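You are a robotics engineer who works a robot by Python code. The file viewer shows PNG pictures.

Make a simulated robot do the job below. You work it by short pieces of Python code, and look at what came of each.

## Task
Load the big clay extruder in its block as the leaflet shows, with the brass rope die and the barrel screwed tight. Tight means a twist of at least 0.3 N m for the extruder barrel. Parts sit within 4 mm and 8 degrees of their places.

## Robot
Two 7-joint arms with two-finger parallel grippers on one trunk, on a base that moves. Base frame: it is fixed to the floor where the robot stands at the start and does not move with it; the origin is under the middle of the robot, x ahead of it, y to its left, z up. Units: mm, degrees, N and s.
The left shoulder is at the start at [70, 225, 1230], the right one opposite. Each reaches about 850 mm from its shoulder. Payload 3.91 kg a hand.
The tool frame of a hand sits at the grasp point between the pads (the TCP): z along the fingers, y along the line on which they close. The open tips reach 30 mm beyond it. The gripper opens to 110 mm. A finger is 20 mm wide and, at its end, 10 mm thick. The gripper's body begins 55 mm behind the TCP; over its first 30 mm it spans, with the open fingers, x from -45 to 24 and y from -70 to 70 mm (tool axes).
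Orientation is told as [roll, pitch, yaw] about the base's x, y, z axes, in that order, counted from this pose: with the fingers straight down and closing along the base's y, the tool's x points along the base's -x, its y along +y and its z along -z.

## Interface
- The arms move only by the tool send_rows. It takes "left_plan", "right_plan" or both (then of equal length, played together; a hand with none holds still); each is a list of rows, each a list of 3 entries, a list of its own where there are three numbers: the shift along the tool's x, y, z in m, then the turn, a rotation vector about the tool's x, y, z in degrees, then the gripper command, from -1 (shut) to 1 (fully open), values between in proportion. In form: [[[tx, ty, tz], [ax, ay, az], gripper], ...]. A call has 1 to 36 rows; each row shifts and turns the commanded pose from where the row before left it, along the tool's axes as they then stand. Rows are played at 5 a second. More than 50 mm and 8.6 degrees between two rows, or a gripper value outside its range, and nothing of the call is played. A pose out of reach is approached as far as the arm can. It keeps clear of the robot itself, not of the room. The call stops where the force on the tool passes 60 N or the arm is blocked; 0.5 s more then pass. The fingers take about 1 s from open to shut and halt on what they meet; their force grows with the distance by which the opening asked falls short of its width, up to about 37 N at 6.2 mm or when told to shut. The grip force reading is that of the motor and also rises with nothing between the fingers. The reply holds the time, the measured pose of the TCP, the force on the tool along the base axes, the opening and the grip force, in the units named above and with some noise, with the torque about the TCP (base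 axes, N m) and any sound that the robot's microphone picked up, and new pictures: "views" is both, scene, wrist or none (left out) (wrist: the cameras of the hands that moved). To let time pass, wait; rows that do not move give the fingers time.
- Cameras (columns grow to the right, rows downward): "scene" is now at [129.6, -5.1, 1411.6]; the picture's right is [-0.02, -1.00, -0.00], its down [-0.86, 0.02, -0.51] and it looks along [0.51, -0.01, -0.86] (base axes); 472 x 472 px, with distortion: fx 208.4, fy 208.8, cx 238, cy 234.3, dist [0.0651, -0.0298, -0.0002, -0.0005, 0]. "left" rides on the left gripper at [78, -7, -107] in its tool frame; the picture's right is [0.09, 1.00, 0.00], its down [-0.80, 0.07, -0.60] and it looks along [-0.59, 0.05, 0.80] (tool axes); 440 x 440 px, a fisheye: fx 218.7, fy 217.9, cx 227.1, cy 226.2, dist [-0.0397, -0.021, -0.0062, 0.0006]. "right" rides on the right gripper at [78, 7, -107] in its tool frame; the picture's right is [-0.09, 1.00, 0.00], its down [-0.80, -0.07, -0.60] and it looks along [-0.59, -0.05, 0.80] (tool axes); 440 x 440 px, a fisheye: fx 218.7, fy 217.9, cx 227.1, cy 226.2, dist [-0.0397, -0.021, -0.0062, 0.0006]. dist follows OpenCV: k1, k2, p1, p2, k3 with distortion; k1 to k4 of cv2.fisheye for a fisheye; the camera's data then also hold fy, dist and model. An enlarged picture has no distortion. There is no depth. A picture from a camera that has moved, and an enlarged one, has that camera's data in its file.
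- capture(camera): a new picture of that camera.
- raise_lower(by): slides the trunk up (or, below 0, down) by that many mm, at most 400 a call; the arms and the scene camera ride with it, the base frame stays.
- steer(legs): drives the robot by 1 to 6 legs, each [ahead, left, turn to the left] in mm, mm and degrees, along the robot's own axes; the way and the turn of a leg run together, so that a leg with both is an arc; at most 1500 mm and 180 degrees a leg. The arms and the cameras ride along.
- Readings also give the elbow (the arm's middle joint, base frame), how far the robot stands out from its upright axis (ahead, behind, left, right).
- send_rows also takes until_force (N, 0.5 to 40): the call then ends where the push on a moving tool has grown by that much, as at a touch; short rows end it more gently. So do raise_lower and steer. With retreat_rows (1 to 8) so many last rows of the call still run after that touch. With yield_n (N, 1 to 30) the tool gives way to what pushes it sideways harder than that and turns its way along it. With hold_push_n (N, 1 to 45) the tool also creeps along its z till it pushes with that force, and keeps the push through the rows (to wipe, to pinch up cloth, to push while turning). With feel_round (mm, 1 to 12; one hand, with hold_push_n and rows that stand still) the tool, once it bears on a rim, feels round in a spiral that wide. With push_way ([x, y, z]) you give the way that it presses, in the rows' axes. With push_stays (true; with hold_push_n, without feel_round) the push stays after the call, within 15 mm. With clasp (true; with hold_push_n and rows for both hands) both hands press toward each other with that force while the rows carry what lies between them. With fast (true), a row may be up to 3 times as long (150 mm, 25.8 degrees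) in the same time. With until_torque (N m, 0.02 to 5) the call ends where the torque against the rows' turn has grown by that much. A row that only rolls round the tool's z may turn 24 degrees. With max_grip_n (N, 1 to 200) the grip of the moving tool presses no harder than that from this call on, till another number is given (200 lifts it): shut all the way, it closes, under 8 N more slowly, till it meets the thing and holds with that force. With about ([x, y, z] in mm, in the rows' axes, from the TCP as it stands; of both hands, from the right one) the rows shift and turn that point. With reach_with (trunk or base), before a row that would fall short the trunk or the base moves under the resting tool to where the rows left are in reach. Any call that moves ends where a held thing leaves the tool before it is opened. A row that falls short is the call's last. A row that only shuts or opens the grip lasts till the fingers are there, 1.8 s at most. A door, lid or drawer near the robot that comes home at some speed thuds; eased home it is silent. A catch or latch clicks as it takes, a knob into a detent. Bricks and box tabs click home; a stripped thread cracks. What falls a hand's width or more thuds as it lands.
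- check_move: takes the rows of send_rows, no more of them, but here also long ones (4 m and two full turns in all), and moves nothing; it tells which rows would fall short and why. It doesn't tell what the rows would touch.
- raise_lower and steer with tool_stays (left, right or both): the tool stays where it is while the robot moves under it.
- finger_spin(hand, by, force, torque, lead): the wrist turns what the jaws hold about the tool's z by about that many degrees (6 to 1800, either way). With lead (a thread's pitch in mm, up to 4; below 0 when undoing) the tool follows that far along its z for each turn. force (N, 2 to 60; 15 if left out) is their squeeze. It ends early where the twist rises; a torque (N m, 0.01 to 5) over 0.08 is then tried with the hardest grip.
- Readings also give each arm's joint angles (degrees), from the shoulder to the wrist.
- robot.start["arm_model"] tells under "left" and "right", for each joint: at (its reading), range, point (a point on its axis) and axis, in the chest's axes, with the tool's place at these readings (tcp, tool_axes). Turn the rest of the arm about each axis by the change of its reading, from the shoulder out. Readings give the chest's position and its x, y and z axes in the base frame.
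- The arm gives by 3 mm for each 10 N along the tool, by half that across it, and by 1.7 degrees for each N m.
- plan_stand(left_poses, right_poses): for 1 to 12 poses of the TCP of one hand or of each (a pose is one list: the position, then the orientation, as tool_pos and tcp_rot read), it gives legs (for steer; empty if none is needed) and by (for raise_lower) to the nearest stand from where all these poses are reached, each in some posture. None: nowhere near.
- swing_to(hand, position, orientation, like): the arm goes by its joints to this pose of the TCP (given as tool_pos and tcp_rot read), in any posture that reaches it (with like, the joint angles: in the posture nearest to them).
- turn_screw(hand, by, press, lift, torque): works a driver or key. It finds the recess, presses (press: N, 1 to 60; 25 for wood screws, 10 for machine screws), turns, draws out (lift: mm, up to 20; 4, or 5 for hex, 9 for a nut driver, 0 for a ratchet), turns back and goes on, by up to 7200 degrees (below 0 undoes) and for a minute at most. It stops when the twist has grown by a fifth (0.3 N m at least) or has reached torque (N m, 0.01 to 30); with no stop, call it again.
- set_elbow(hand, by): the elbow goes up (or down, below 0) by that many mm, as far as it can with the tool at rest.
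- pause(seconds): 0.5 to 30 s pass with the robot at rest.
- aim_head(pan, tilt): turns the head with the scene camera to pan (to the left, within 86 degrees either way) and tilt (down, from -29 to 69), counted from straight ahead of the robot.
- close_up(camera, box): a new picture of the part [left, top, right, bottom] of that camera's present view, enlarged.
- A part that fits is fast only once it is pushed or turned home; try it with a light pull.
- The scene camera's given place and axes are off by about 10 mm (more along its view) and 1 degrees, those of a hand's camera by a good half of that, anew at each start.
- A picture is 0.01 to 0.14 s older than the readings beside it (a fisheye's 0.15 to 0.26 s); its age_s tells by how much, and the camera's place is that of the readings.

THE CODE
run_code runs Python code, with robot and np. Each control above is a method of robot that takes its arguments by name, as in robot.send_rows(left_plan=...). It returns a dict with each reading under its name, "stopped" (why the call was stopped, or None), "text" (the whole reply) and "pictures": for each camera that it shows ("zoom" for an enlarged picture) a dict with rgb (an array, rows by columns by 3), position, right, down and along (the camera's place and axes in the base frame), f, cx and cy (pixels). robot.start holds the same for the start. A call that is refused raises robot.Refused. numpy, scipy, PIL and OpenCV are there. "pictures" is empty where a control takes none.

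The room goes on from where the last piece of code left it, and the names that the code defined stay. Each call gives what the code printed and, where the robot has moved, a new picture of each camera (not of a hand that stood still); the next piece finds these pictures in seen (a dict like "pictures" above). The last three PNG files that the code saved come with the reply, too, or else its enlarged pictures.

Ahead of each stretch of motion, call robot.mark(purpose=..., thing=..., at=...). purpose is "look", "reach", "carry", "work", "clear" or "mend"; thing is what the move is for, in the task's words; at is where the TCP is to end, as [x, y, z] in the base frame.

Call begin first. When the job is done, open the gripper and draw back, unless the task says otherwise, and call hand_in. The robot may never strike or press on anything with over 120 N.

Request:
begin()

```text
The code runs in /workdir/runs/start0.
time: 0.0
left_tool_pos: [502.9, -27.8, 1102.1]
left_tcp_rot: [0.0, 0.1, 0.0]
left_force: [0.9, -1.0, 0.3]
left_torque: [-0.03, -0.03, 0.01]
left_opening: 110.0
left_grip_force: 0.0
left_joint angles: [142.2, -6.7, -138.0, 86.7, -35.7, 54.3, -172.1]
left_elbow: [263.6, 175.7, 1457.3]
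right_tool_pos: [353.0, -502.6, 1033.1]
right_tcp_rot: [0.1, 0.1, 0.0]
right_force: [-0.3, -0.8, -0.1]
right_torque: [-0.03, 0.03, 0.01]
right_opening: 110.3
right_grip_force: 0.0
right_joint angles: [11.3, 115.9, -19.5, 108.6, -74.9, 21.7, 104.6]
right_elbow: [63.8, -498.0, 1356.2]
trunk travel left (down, up): [-725.0, 215.0]
robot x, y, heading: [-1.9, -0.3, -0.3]
stands out: [549.0, 265.0, 283.0, 573.0]
chest position: [4.1, -2.0, 1229.4]
chest axes: [[1.0, 0.0, -0.0033], [0.0, 1.0, 0.0024], [0.0033, -0.0024, 1.0]]
head pan, tilt: [-1.3, 59.4]
at 0 s; pictures: scene, right, left
```

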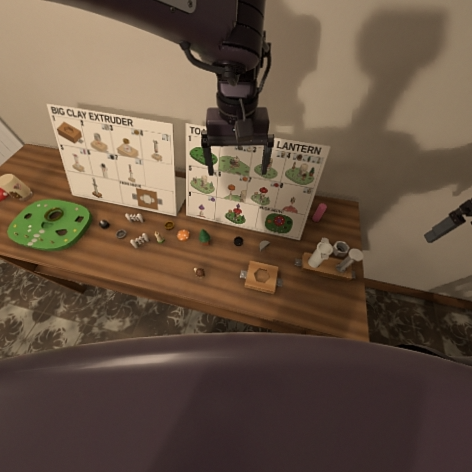

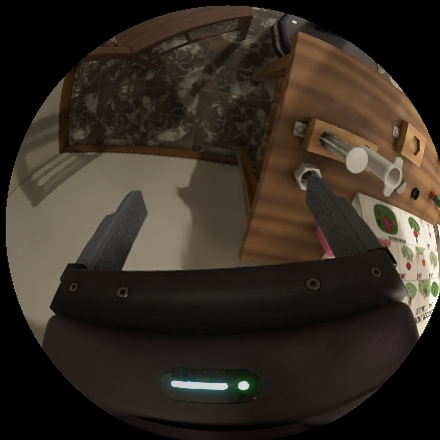

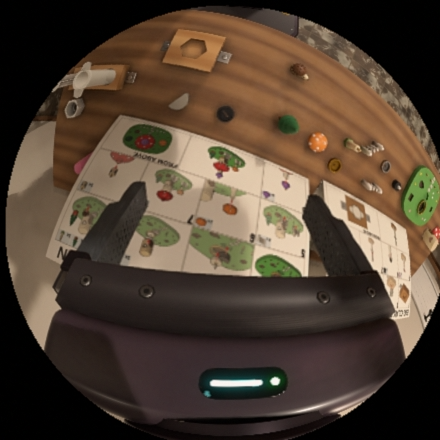

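```python
print(robot.start.keys())
r=robot.close_up(camera="scene",box=[40,95,190,245])
print(r['text'])
from PIL import Image
def sv(p,name,scale=1):
    im=Image.fromarray(p['rgb'].astype('uint8'))
    if scale!=1: im=im.resize((int(im.width*scale),int(im.height*scale)),Image.LANCZOS)
    im.save(name)
z=r['pictures']['zoom']; print({k:v for k,v in z.items() if k!='rgb'}, z['rgb'].shape)
sv(z,'a.png',2)
r=robot.close_up(camera="scene",box=[225,215,375,315]); sv(r['pictures']['zoom'],'b.png',2)
r=robot.close_up(camera="scene",box=[90,190,230,290]); sv(r['pictures']['zoom'],'c.png',2)
```

```text
dict_keys(['stopped', 'text', 'time', 'left_tool_pos', 'left_tcp_rot', 'left_force', 'left_torque', 'left_opening', 'left_grip_force', 'left_joint angles', 'left_elbow', 'right_tool_pos', 'right_tcp_rot', 'right_force', 'right_torque', 'right_opening', 'right_grip_force', 'right_joint angles', 'right_elbow', 'trunk travel left (down, up)', 'robot x, y, heading', 'stands out', 'chest position', 'chest axes', 'head pan, tilt', 'pictures', 'arm_model'])
3.23 times; it has an f, cx and cy of its own
{'position': array([ 129.6,   -5.1, 1411.6]), 'right': array([-0.023 , -0.9997, -0.0023]), 'down': array([-0.8626,  0.021 , -0.5055]), 'along': array([ 0.5054, -0.0096, -0.8628]), 'f': 672.7, 'cx': 620.2, 'cy': 437.7, 'age_s': 0.034} (472, 472, 3)
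at 0 s; pictures: a.png, b.png, c.png
```

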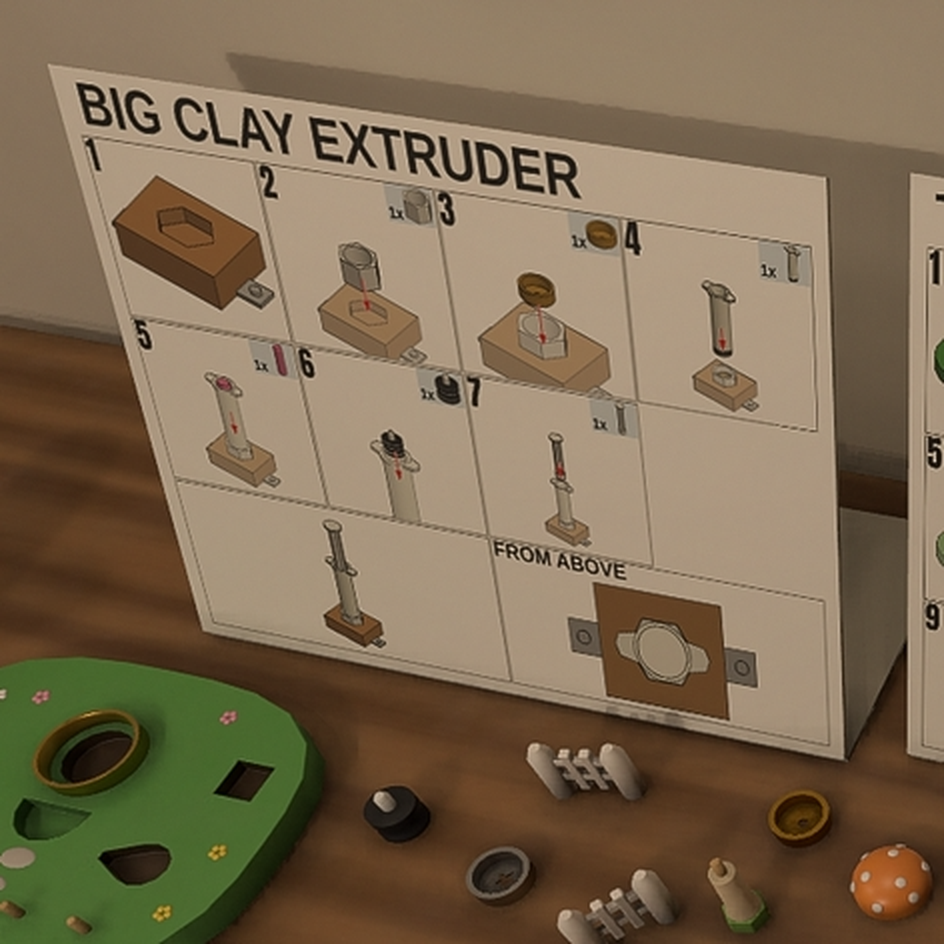

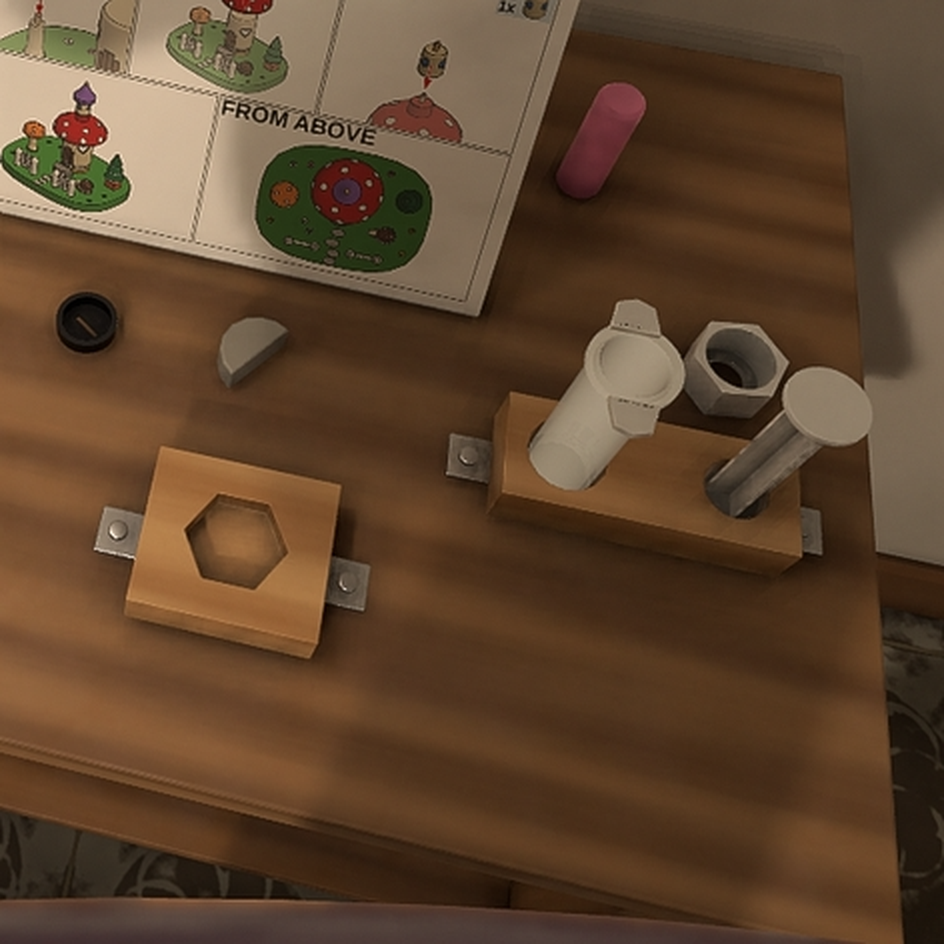

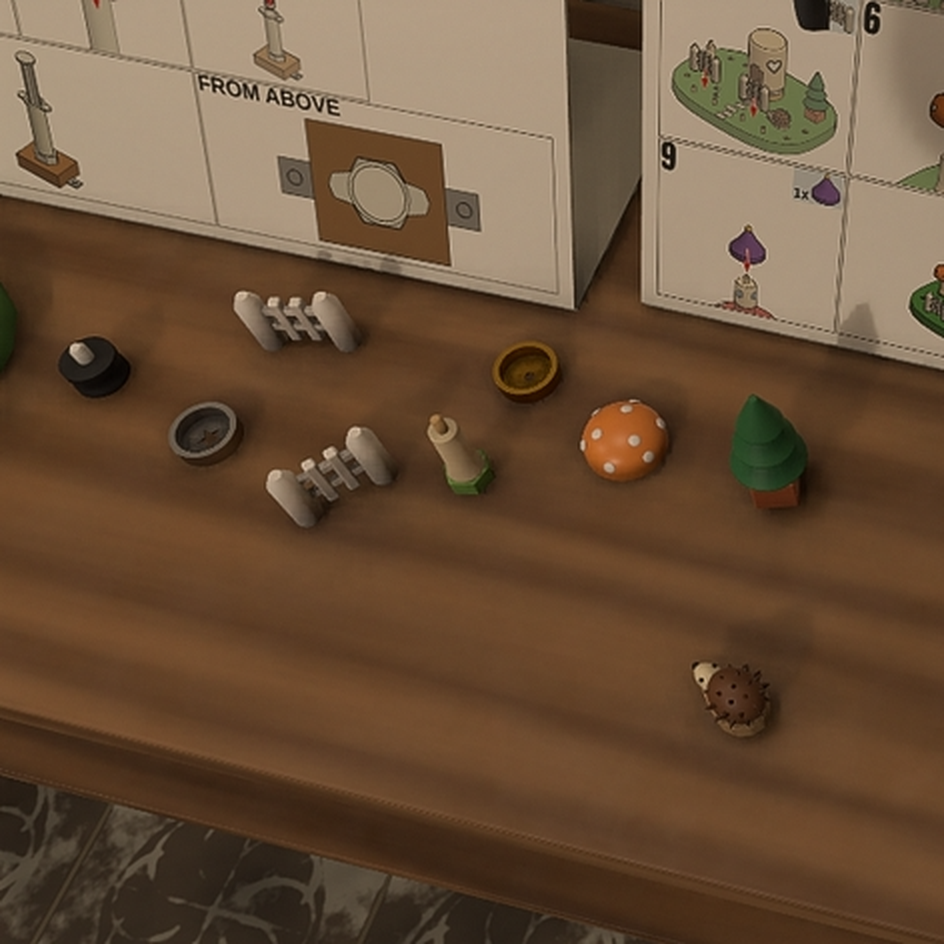

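```python
for i,b in enumerate([[75,115,145,165],[110,125,180,175],[65,140,145,200]]):
    r=robot.close_up(camera="scene",box=b); print(r['text']); sv(r['pictures']['zoom'],'abc'[i]+'.png',2)
```

```text
7.01 times; it has an f, cx and cy of its own
6.93 times; it has an f, cx and cy of its own
6.15 times; it has an f, cx and cy of its own
at 0 s; pictures: a.png, b.png, c.png
```

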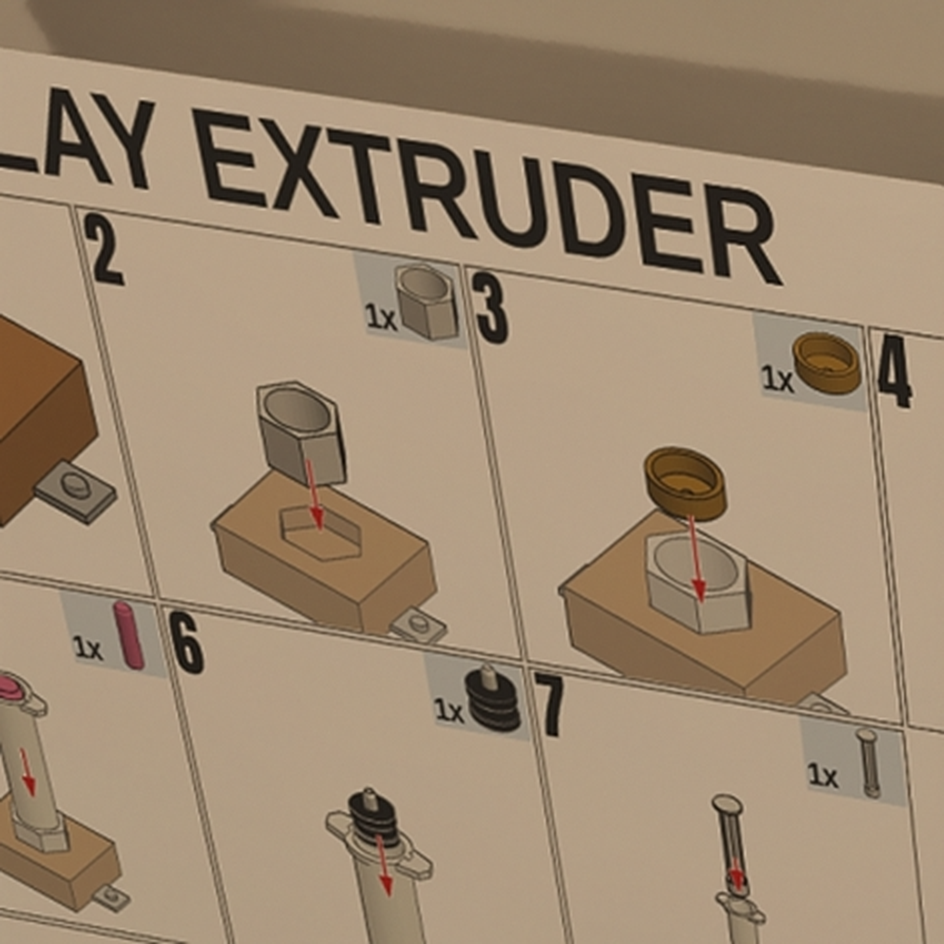

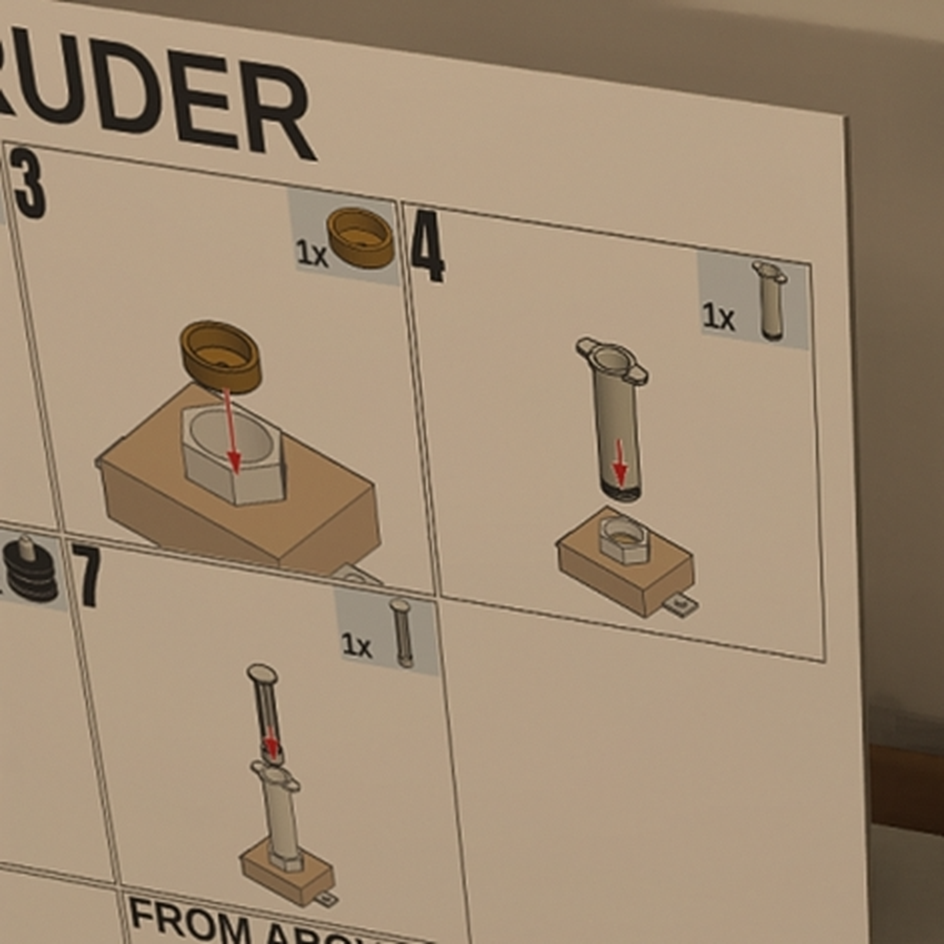

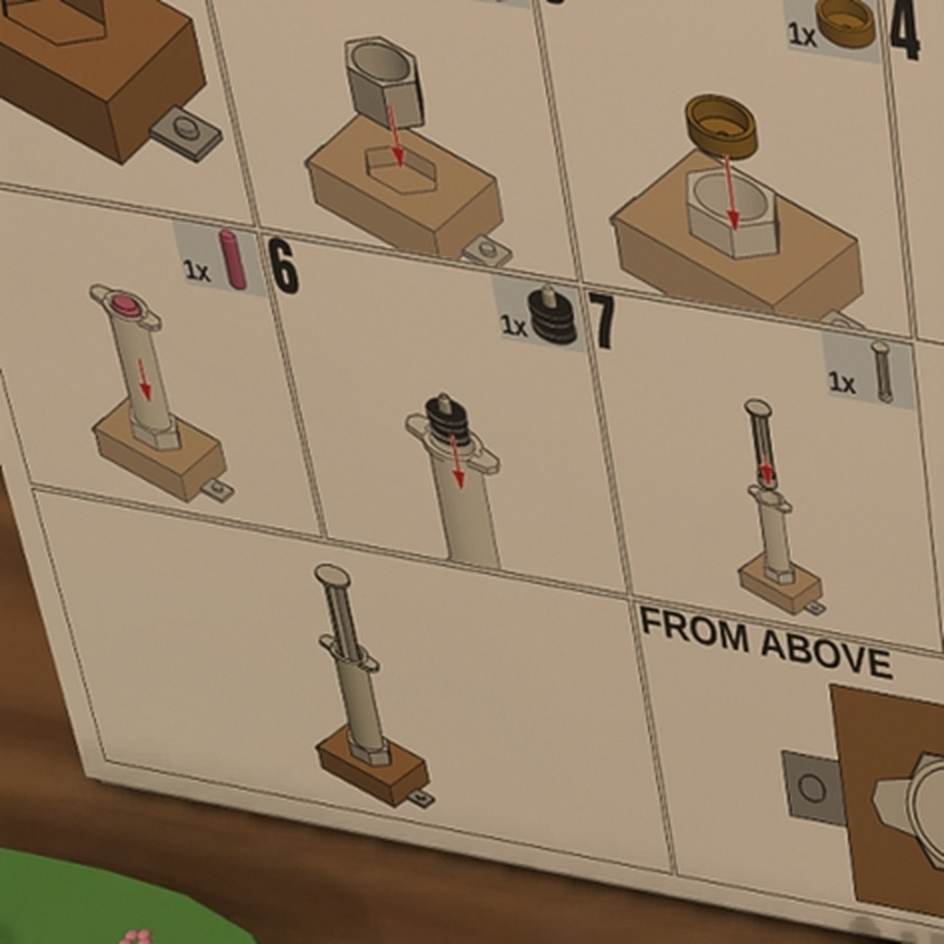

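```python
Z={}
def zoom(cam,box,name,scale=2):
    r=robot.close_up(camera=cam,box=box); z=r['pictures']['zoom']; Z[name]=z; sv(z,name+'.png',scale); z['scale']=scale
    print(name,r['text'],z['rgb'].shape,z['f'],z['cx'],z['cy'],z['position'],z['along']); return z
zoom('left',[145,15,255,125],'l1')
zoom('left',[40,40,150,150],'l2')
zoom('right',[285,95,435,245],'r1')
print({k:(v if k!='rgb' else v.shape) for k,v in robot.start['pictures']['left'].items()})
print(robot.start['arm_model'])
```

```text
l1 0.85 times; it has an f, cx and cy of its own (440, 440, 3) 185.0 396.5 396.5 [ 426.4  -33.9 1208.2] [ 0.5908  0.0528 -0.8051]
l2 1.14 times; it has an f, cx and cy of its own (440, 440, 3) 250.3 536.6 536.6 [ 426.4  -33.9 1208.2] [ 0.5908  0.0528 -0.8051]
r1 0.88 times; it has an f, cx and cy of its own (440, 440, 3) 191.8 28.5 411.1 [ 273.4 -495.9 1139.8] [ 0.592  -0.0514 -0.8043]
{'position': array([ 426.4,  -33.9, 1208.2]), 'right': array([-8.87e-02,  9.96e-01,  3.00e-04]), 'down': array([0.8019, 0.0712, 0.5932]), 'along': array([ 0.5908,  0.0528, -0.8051]), 'f': 218.7, 'cx': 227.1, 'cy': 226.2, 'fy': 217.9, 'dist': array([-0.0397, -0.021 , -0.0062,  0.0006]), 'model': 'fisheye', 'age_s': 0.207, 'rgb': (440, 440, 3)}
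{'left': {'at': [142.24, -6.75, -138.04, 86.71, -35.72, 54.29, -172.09], 'range': [[-66.0, 170.0], [-23.0, 147.0], [-147.0, 147.0], [2.0, 144.0], [-84.0, 84.0], [-115.0, 115.0], [-172.0, 172.0]], 'point': [[65.9, 158.0, 0.0], [65.9, 228.0, -0.1], [120.4, 217.6, 70.7], [258.4, 180.0, 225.8], [433.8, -12.7, 108.7], [494.4, -21.3, 65.3], [494.7, -21.5, 10.3]], 'axis': [[0.0, -1.0, 0.0024], [-0.7926, 0.0015, 0.6098], [-0.6055, 0.1156, -0.7874], [0.5832, 0.7377, -0.3402], [-0.5735, 0.0772, -0.8156], [0.1376, 0.9905, -0.003], [-0.0058, 0.0038, 1.0]], 'slides': [False, False, False, False, False, False, False], 'tcp': [495.5, -22.0, -124.7], 'tool_axes': [[-1.0, 0.0, -0.0058], [0.0, 1.0, -0.0038], [0.0058, -0.0038, -1.0]]}, 'right': {'at': [11.33, 115.91, -19.52, 108.6, -74.88, 21.71, 104.61], 'range': [[-66.0, 170.0], [-23.0, 147.0], [-147.0, 147.0], [2.0, 144.0], [-84.0, 84.0], [-115.0, 115.0], [-172.0, 172.0]], 'point': [[65.9, -152.0, 0.8], [65.9, -222.0, 1.0], [58.0, -302.9, 39.7], [59.4, -494.5, 127.9], [337.6, -470.3, 67.7], [344.9, -497.4, -1.8], [345.3, -497.6, -56.8]], 'axis': [[0.0, -1.0, 0.0024], [-0.9798, -0.0005, -0.1998], [-0.0873, -0.8984, 0.4304], [0.1581, 0.4141, 0.8964], [0.2309, -0.8982, 0.3742], [0.968, 0.2507, 0.0045], [0.0055, -0.0033, -1.0]], 'slides': [False, False, False, False, False, False, False], 'tcp': [346.0, -498.0, -191.8], 'tool_axes': [[-1.0, 0.0015, -0.0056], [0.0015, 1.0, -0.0033], [0.0055, -0.0033, -1.0]]}}
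at 0 s; pictures: l1.png, l2.png, r1.png
```

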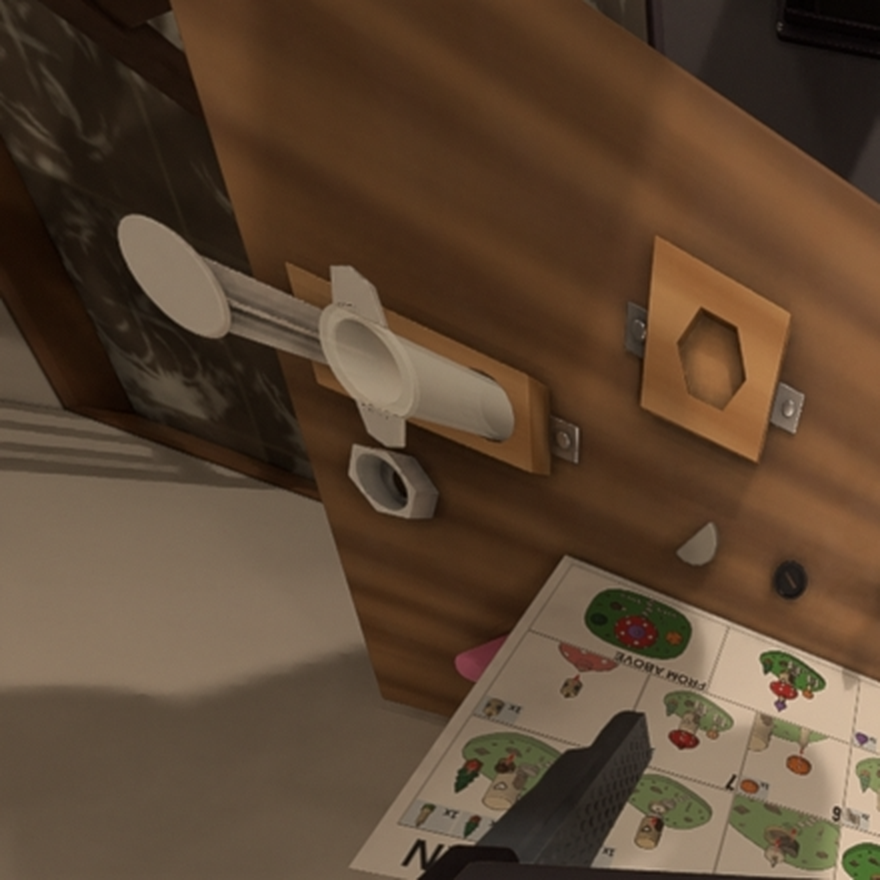

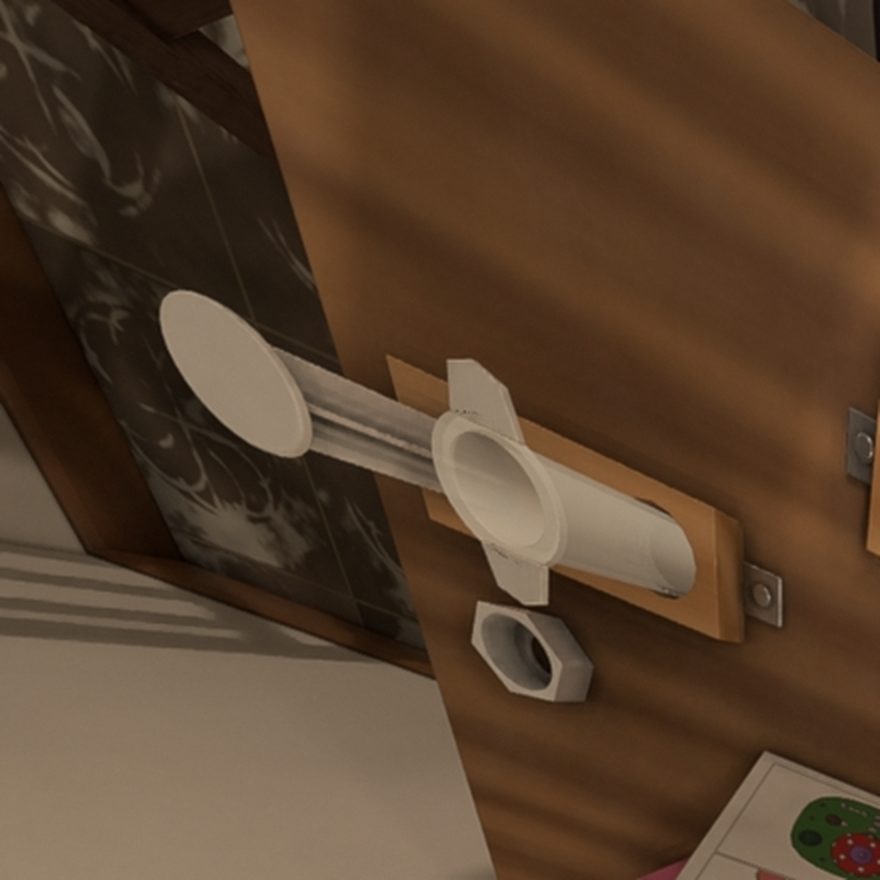

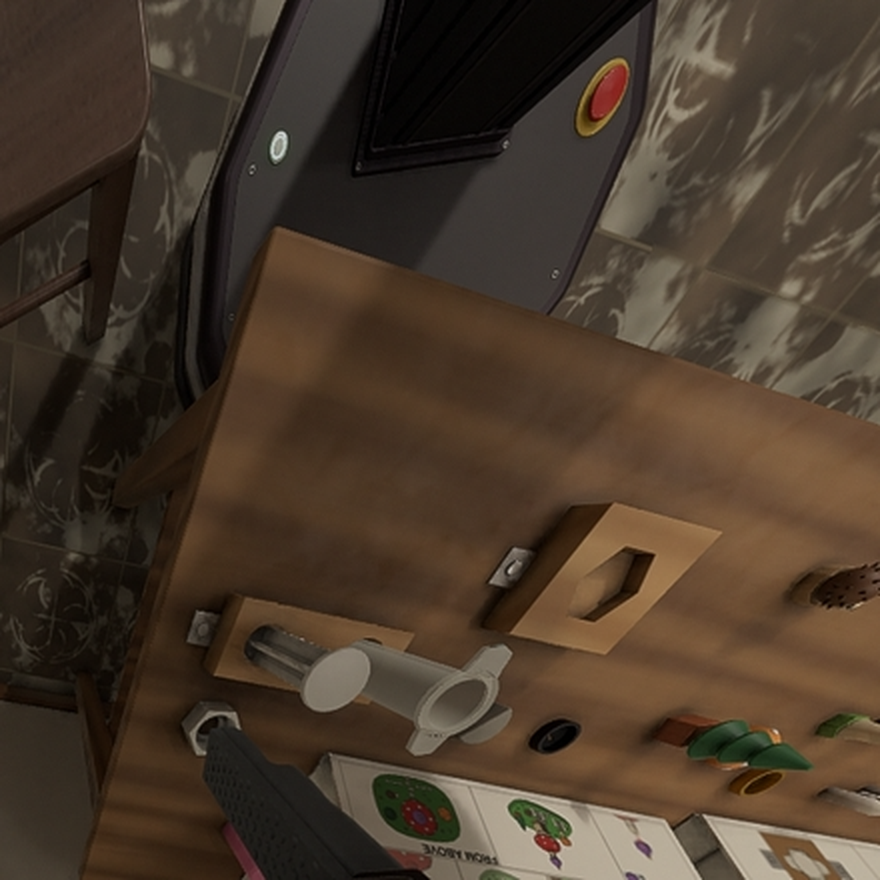

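```python
import cv2
from scipy.spatial.transform import Rotation as Rot
def ray(z,u,v,disp=True):
    s=z.get('scale',1) if disp else 1
    u=(u+0.5)/s-0.5; v=(v+0.5)/s-0.5
    if z.get('model')=='fisheye':
        K=np.array([[z['f'],0,z['cx']],[0,z['fy'],z['cy']],[0,0,1]])
        x,y=cv2.fisheye.undistortPoints(np.array([[[u,v]]],float),K,np.array(z['dist'],float))[0,0]
    elif 'dist' in z:
        K=np.array([[z['f'],0,z['cx']],[0,z.get('fy',z['f']),z['cy']],[0,0,1]])
        x,y=cv2.undistortPoints(np.array([[[u,v]]],float),K,np.array(z['dist'],float))[0,0]
    else:
        x=(u-z['cx'])/z['f']; y=(v-z['cy'])/z['f']
    d=x*np.array(z['right'])+y*np.array(z['down'])+np.array(z['along'])
    return np.array(z['position'],float), d/np.linalg.norm(d)
def onz(z,u,v,h):
    o,d=ray(z,u,v); return o+d*(h-o[2])/d[2]
def proj(z,P):
    P=np.atleast_2d(np.array(P,float))-z['position']
    c=np.stack([P@z['right'],P@z['down'],P@z['along']],1)
    s=z.get('scale',1)
    if z.get('model')=='fisheye':
        rr=np.hypot(c[:,0],c[:,1]); th=np.arctan2(rr,c[:,2]); k=z['dist']
        td=th*(1+k[0]*th**2+k[1]*th**4+k[2]*th**6+k[3]*th**8)
        uv=np.stack([z['f']*td*c[:,0]/rr+z['cx'],z['fy']*td*c[:,1]/rr+z['cy']],1)
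    elif 'dist' in z:
        K=np.array([[z['f'],0,z['cx']],[0,z.get('fy',z['f']),z['cy']],[0,0,1]])
        uv=cv2.projectPoints(c.reshape(-1,1,3),np.zeros(3),np.zeros(3),K,np.array(z['dist'],float))[0].reshape(-1,2)
    else:
        uv=np.stack([z['f']*c[:,0]/c[:,2]+z['cx'],z['f']*c[:,1]/c[:,2]+z['cy']],1)
    return (uv+0.5)*s-0.5
def tri(*obs):
    A=np.zeros((3,3));b=np.zeros(3);R=[]
    for n,u,v in obs:
        o,d=ray(Z[n],u,v); M=np.eye(3)-np.outer(d,d); A+=M;b+=M@o;R.append((o,M))
    p=np.linalg.solve(A,b)
    return np.round(p,1),[round(float(np.linalg.norm(M@(p-o))),1) for o,M in R]
np.set_printoptions(suppress=True,precision=2)
zoom('scene',[232,248,292,308],'s1')
zoom('left',[170,30,220,80],'l1')
zoom('right',[390,110,430,165],'r2')
```

```text
s1 7.89 times; it has an f, cx and cy of its own (472, 472, 3) 1645.1 47.4 -106.4 [ 129.6   -5.1 1411.6] [ 0.51 -0.01 -0.86]
l1 2.91 times; it has an f, cx and cy of its own (440, 440, 3) 636.7 372.2 962.7 [ 426.4  -33.9 1208.2] [ 0.59  0.05 -0.81]
r2 1.14 times; it has an f, cx and cy of its own (440, 440, 3) 250.0 -96.3 536.0 [ 273.4 -495.9 1139.8] [ 0.59 -0.05 -0.8 ]
at 0 s; pictures: s1.png, l1.png, r2.png
```

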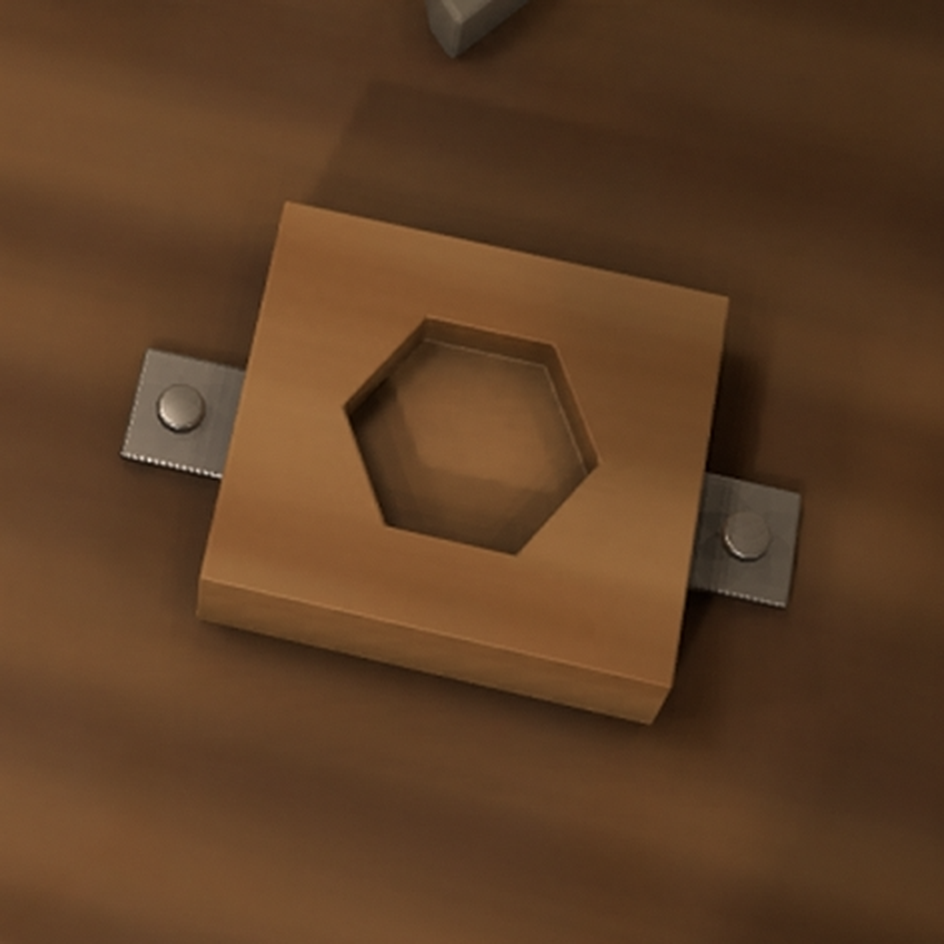

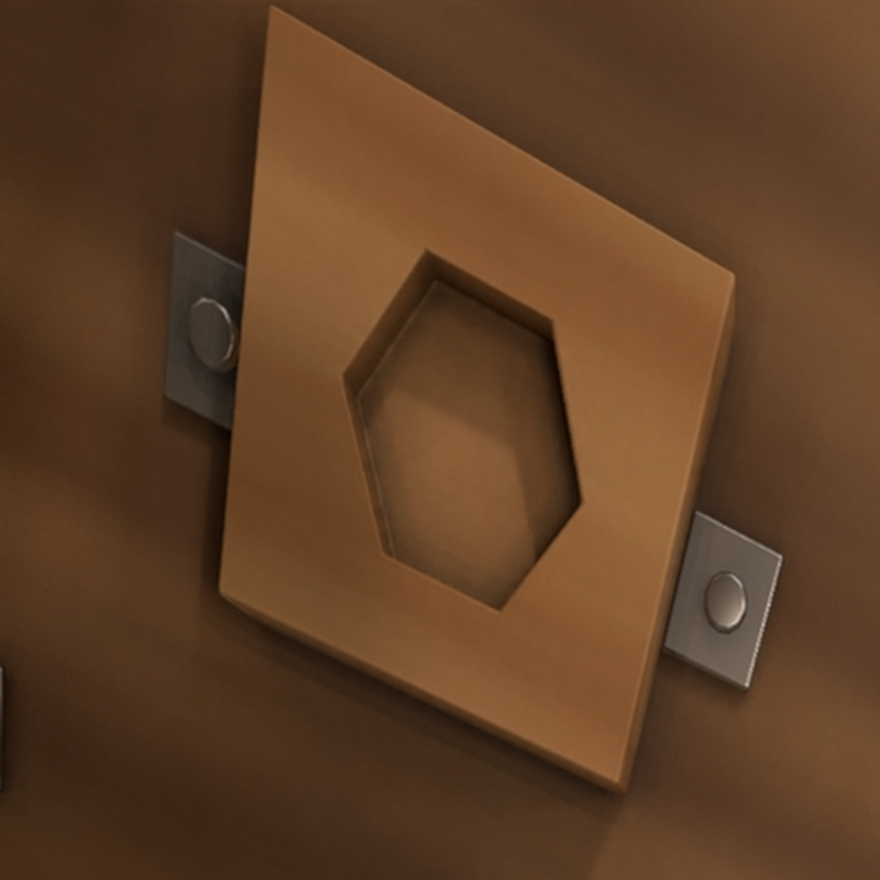

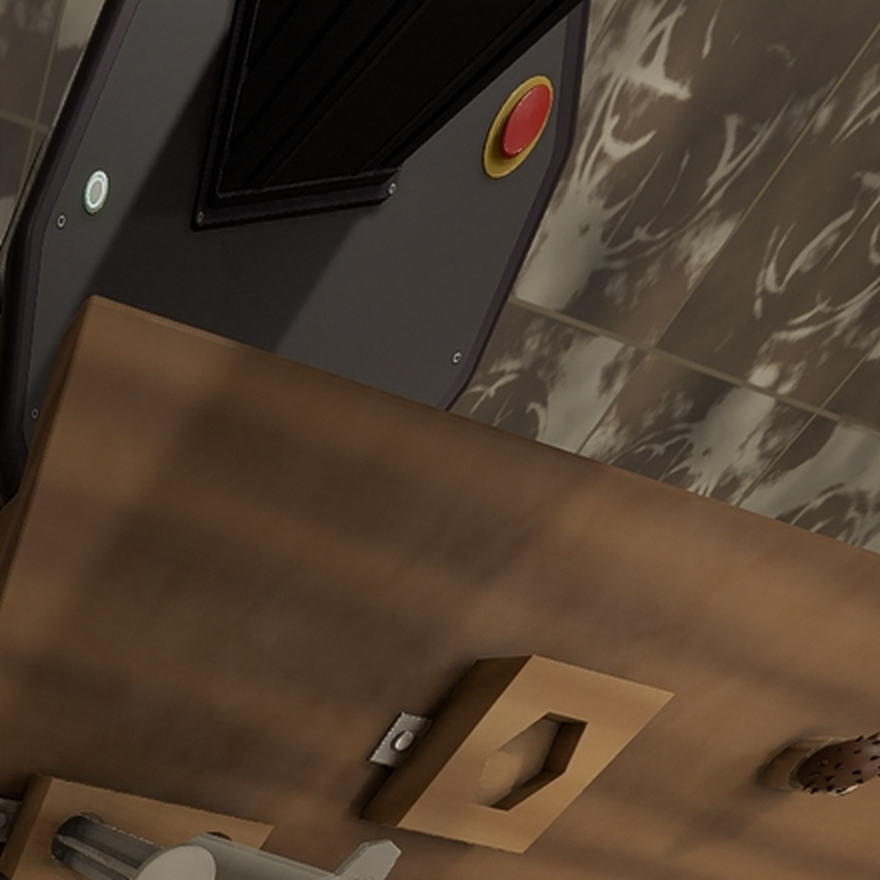

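```python
print('FL',tri(('s1',288,202),('l1',622,786),('r2',523,852)),tri(('s1',288,202),('l1',622,786)),tri(('l1',622,786),('r2',523,852)))
print('FR',tri(('s1',729,297),('l1',221,592),('r2',395,826)),tri(('s1',729,297),('l1',221,592)),tri(('l1',221,592),('r2',395,826)))
print('NR',tri(('s1',672,686),('l1',272,6),('r2',533,655)),tri(('s1',672,686),('l1',272,6)),tri(('l1',272,6),('r2',533,655)))
print('NL',tri(('s1',201,577),('l1',735,273),('r2',674,692)),tri(('s1',201,577),('l1',735,273)),tri(('l1',735,273),('r2',674,692)))
print('tabR corner',tri(('s1',785,606),('l1',176,232),('r2',400,712)),tri(('l1',176,232),('r2',400,712)))
zoom('scene',[295,225,371,285],'s2')
zoom('left',[62,65,112,120],'l2')
zoom('right',[295,130,400,200],'r3')
```

```text
FL (array([388.8, -56.7, 806. ]), [8.8, 9.6, 1.6]) (array([390.3, -57.3, 801.9]), [9.1, 9.1]) (array([388.3, -64.8, 811.9]), [3.1, 3.1])
FR (array([ 366.1, -144.1,  806.7]), [11.0, 10.8, 1.7]) (array([ 366.1, -142.4,  812.8]), [10.8, 10.8]) (array([ 365.1, -152.8,  812.8]), [2.4, 2.4])
NR (array([ 288.6, -123.6,  808. ]), [10.5, 10.0, 2.6]) (array([ 290.1, -122.2,  813.6]), [10.0, 10.0]) (array([ 288. , -132.1,  813.2]), [2.3, 2.3])
NL (array([311.1, -36.8, 806.5]), [9.3, 9.2, 2.2]) (array([312.3, -36.8, 807.6]), [9.2, 9.2]) (array([310.7, -45.2, 811.3]), [2.5, 2.5])
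tabR corner (array([ 310.2, -152.6,  783.1]), [11.4, 10.7, 2.8]) (array([ 309.3, -161.3,  789.2]), [2.5, 2.5])
s2 6.39 times; it has an f, cx and cy of its own (472, 472, 3) 1332.3 -361.6 104.9 [ 129.6   -5.1 1411.6] [ 0.51 -0.01 -0.86]
l2 1.32 times; it has an f, cx and cy of its own (440, 440, 3) 288.3 618.2 618.2 [ 426.4  -33.9 1208.2] [ 0.59  0.05 -0.81]
r3 2.17 times; it has an f, cx and cy of its own (440, 440, 3) 473.6 -153.8 415.4 [ 273.4 -495.9 1139.8] [ 0.59 -0.05 -0.8 ]
at 0 s; pictures: s2.png, l2.png, r3.png
```

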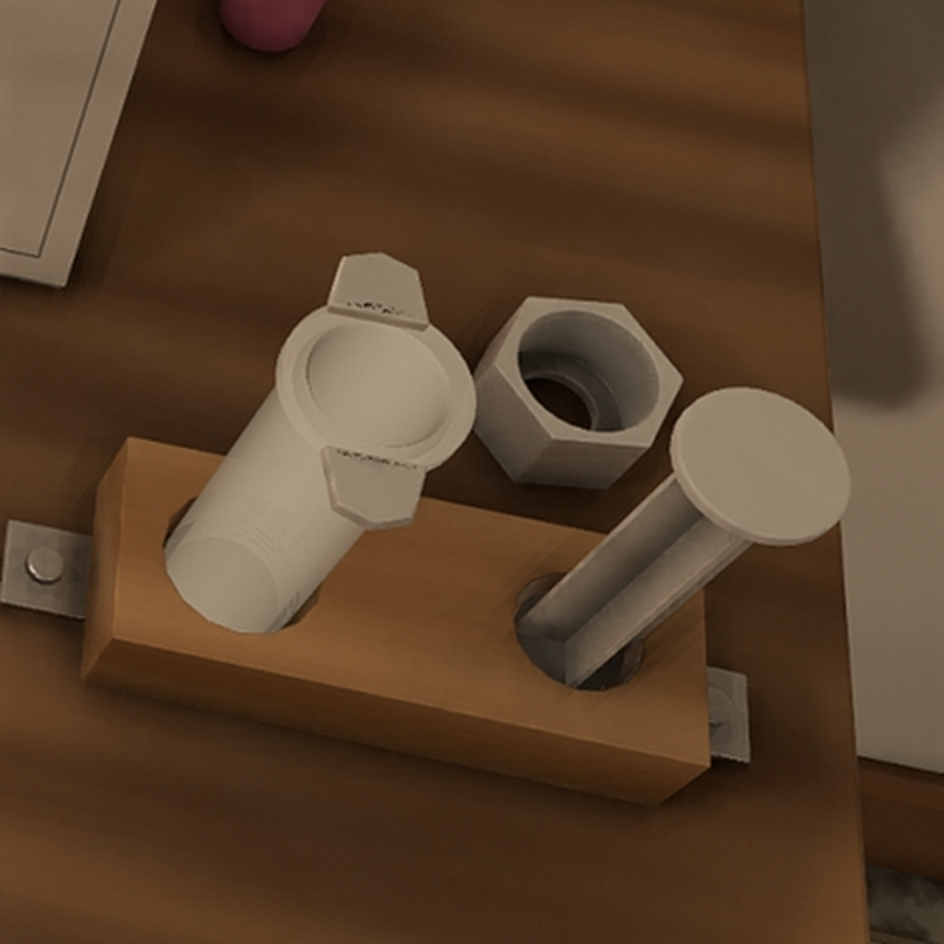

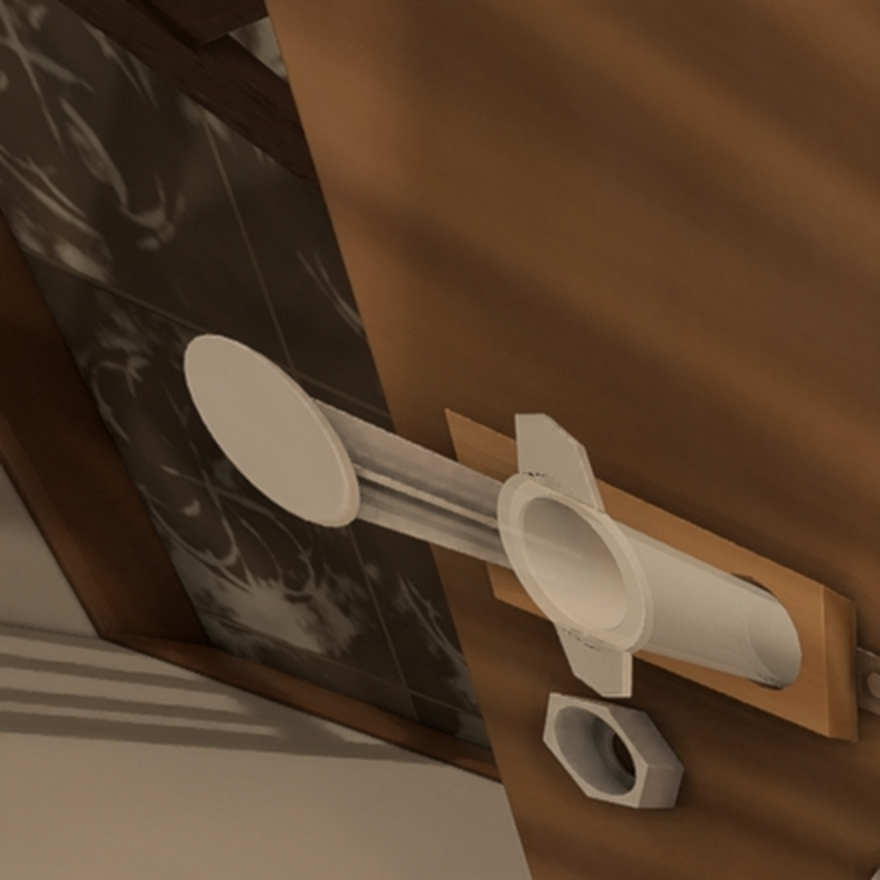

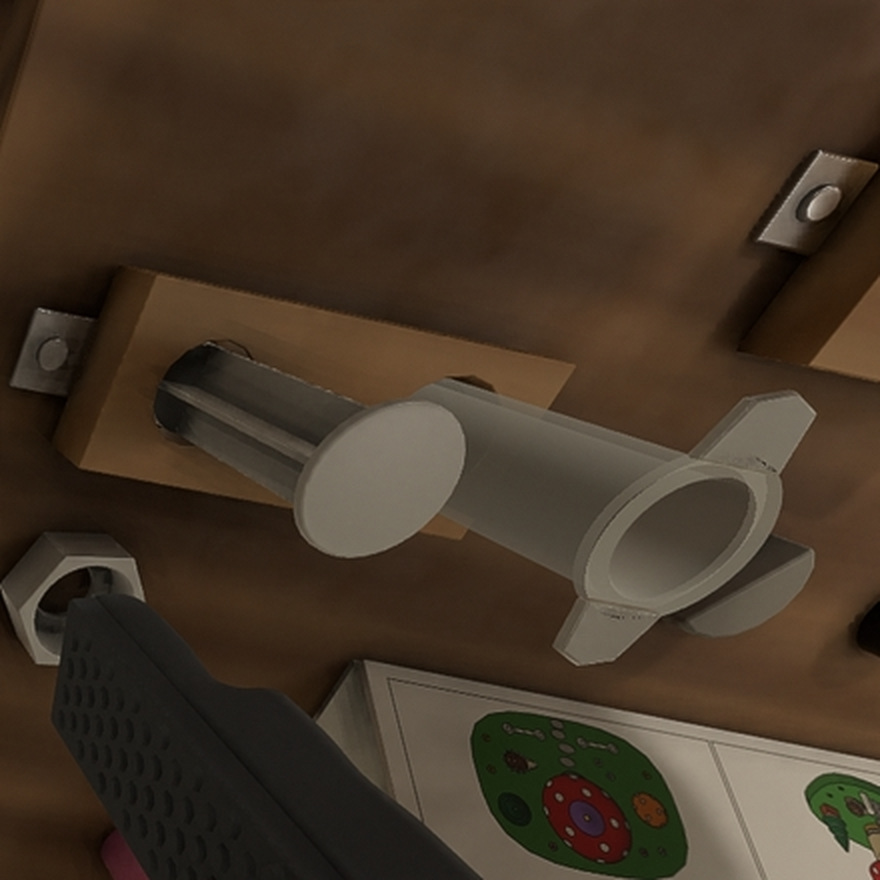

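```python
from scipy.optimize import least_squares
CAM={'s':'scene','l':'left','r':'right'}
OBS=[]  # (point, zoomname,u,v)
def add(p,*obs):
    for n,u,v in obs: OBS.append((p,n,u,v))
add('bFL',('s1',288,202),('l1',622,786),('r2',523,852))
add('bFR',('s1',729,297),('l1',221,592),('r2',395,826))
add('bNR',('s1',672,686),('l1',272,6),('r2',533,655))
add('bNL',('s1',201,577),('l1',735,273),('r2',674,692))
add('hFL',('s1',426,317),('l1',500,611))
add('hFR',('s1',555,343),('l1',383,552))
add('hR',('s1',600,463),('l1',342,376))
add('hNR',('s1',517,555),('l1',427,248))
add('hNL',('s1',385,525),('l1',554,319))
add('hL',('s1',343,407),('l1',582,502))
add('tabNR',('s1',785,605),('l1',176,232),('r3',820,151))
add('tabFR',('s1',801,493),('l1',165,397),('r3',757,240))
add('barrel',('s2',378,386),('l2',576,563),('r3',682,538))
add('rod',('s2',760,464),('l2',269,430),('r3',384,479))
add('nNR',('s2',649,449),('l2',551,694),('r3',54,558))
add('nNL',('s2',552,440),('l2',614,703),('r3',136,559))
add('nL',('s2',492,364),('l2',648,763))
add('nFL',('s2',526,297),('l2',639,807))
add('nFR',('s2',622,303),('l2',582,796),('r3',35,662))
add('nR',('s2',683,379),('l2',544,737))
add('sNR',('s2',711,767),('l2',445,408),('r3',156,276))
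add('sNL',('s2',114,637),('l2',823,584),('r3',575,365))
add('sFL',('s2',128,437),('l2',829,737),('r3',462,540))
add('sFR',('l2',495,595),('r3',79,468))
ERR={c:np.zeros(6) for c in 'slr'}
def corr(z,e):
    z2=dict(z); B=np.stack([z['right'],z['down'],z['along']],1)
    U,_,Vt=np.linalg.svd(B); B=U@Vt
    B2=B@Rot.from_rotvec(np.radians(e[3:6])).as_matrix()
    z2['position']=np.array(z['position'])+B@e[:3]; z2['right'],z2['down'],z2['along']=B2[:,0],B2[:,1],B2[:,2]
    return z2
def C(n): return corr(Z[n],ERR[n[0]])
PTS={}
EXTRA=[]
def bundle(verbose=True):
    names=sorted({o[0] for o in OBS}); idx={n:i for i,n in enumerate(names)}
    x0=[ERR[c] for c in 'slr']
    for n in names:
        x0.append(PTS[n] if n in PTS else tri(*[o[1:] for o in OBS if o[0]==n])[0])
    x0=np.concatenate(x0)
    zs=sorted({o[1] for o in OBS})
    def f(x,det=False):
        E={c:x[6*i:6*i+6] for i,c in enumerate('slr')}; P=x[18:].reshape(-1,3)
        res=[]
        for c in 'slr':
            s=1 if c=='s' else 0.55
            res+=list(E[c]/(s*np.array([6,6,10,.7,.7,.7])))
        D=[]
        for zn in zs:
            zc=corr(Z[zn],E[zn[0]]); oo=[o for o in OBS if o[1]==zn]
            uv=proj(zc,P[[idx[o[0]] for o in oo]]); d=uv-np.array([o[2:] for o in oo])
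            sig=max(1.5,zc['f']*zc.get('scale',1)*0.0015)
            res+=list((d/sig).ravel())
            D+=[(o[0],zn,np.round(dd,1)) for o,dd in zip(oo,d)]
        PP={n:P[idx[n]] for n in names}
        for ex in EXTRA: res+=list(np.atleast_1d(ex(PP)))
        return D if det else np.array(res)
    s=least_squares(f,x0,loss='soft_l1',f_scale=2)
    for i,c in enumerate('slr'): ERR[c]=s.x[6*i:6*i+6]
    for n in names: PTS[n]=s.x[18+3*idx[n]:21+3*idx[n]]
    if verbose:
        print('cost',s.cost,ERR)
        print([d for d in f(s.x,True) if np.abs(d[2]).max()>4])
        for n in names: print(n,PTS[n].round(1))
EXTRA.append(lambda P:[(P[a][2]-P['bFL'][2])/0.5 for a in ['bFR','bNR','bNL','hFL','hFR','hR','hNR','hNL','hL']])
EXTRA.append(lambda P:[(P[a][2]-P['nNR'][2])/0.5 for a in ['nNL','nL','nFL','nFR','nR']])
EXTRA.append(lambda P:[(P[a][2]-P['sNR'][2])/0.5 for a in ['sNL','sFL','sFR']])
bundle()
zoom('scene',[92,200,182,260],'s3')
zoom('left',[320,135,408,205],'l3')
zoom('scene',[290,190,340,240],'s4')
```

```text
cost 27.10238081496856 {'s': array([  6.12,   0.23, -13.03,   0.55,   0.79,   0.18]), 'l': array([ 1.55, -1.7 ,  1.1 ,  0.03,  0.27,  0.12]), 'r': array([0.4 , 1.76, 2.5 , 0.11, 0.05, 0.36])}
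[('nFR', 'l2', array([ 4.9, -1.6])), ('bFL', 's1', array([-6.4, -3. ])), ('nNR', 's2', array([ 5.4, -4.3])), ('nNL', 's2', array([-8.5,  0. ]))]
bFL [390.2 -62.2 812.8]
bFR [ 366.7 -149.6  812.6]
bNL [312.9 -42.4 812.8]
bNR [ 289.9 -128.7  813. ]
barrel [ 377.7 -261.2  911.2]
hFL [364.1 -89.4 812.8]
hFR [ 357.5 -114.1  812.9]
hL [346.3 -71.8 812.8]
hNL [322.  -77.8 812.9]
hNR [ 315.3 -102.4  812.9]
hR [ 333.3 -120.4  812.8]
nFL [ 452.3 -355.8  811.7]
nFR [ 449.  -380.4  812.3]
nL [ 432.4 -341.4  811.7]
nNL [ 411.  -348.8  811.7]
nNR [ 408.8 -376.8  811.6]
nR [ 426.4 -389.6  811.7]
rod [ 356.6 -338.8  911.4]
sFL [ 413.  -240.3  817.4]
sFR [ 376.1 -375.8  817.6]
sNL [ 359.1 -226.4  817.3]
sNR [ 322.5 -361.3  817.5]
tabFR [ 334.3 -163.3  790.5]
tabNR [ 311.6 -157.3  790.4]
s3 5.44 times; it has an f, cx and cy of its own (472, 472, 3) 1133.0 774.1 259.0 [ 129.6   -5.1 1411.6] [ 0.51 -0.01 -0.86]
l3 2.23 times; it has an f, cx and cy of its own (440, 440, 3) 487.0 -223.3 413.3 [ 426.4  -33.9 1208.2] [ 0.59  0.05 -0.81]
s4 9.52 times; it has an f, cx and cy of its own (472, 472, 3) 1984.3 -489.4 418.2 [ 129.6   -5.1 1411.6] [ 0.51 -0.01 -0.86]
at 0 s; pictures: s3.png, l3.png, s4.png
```

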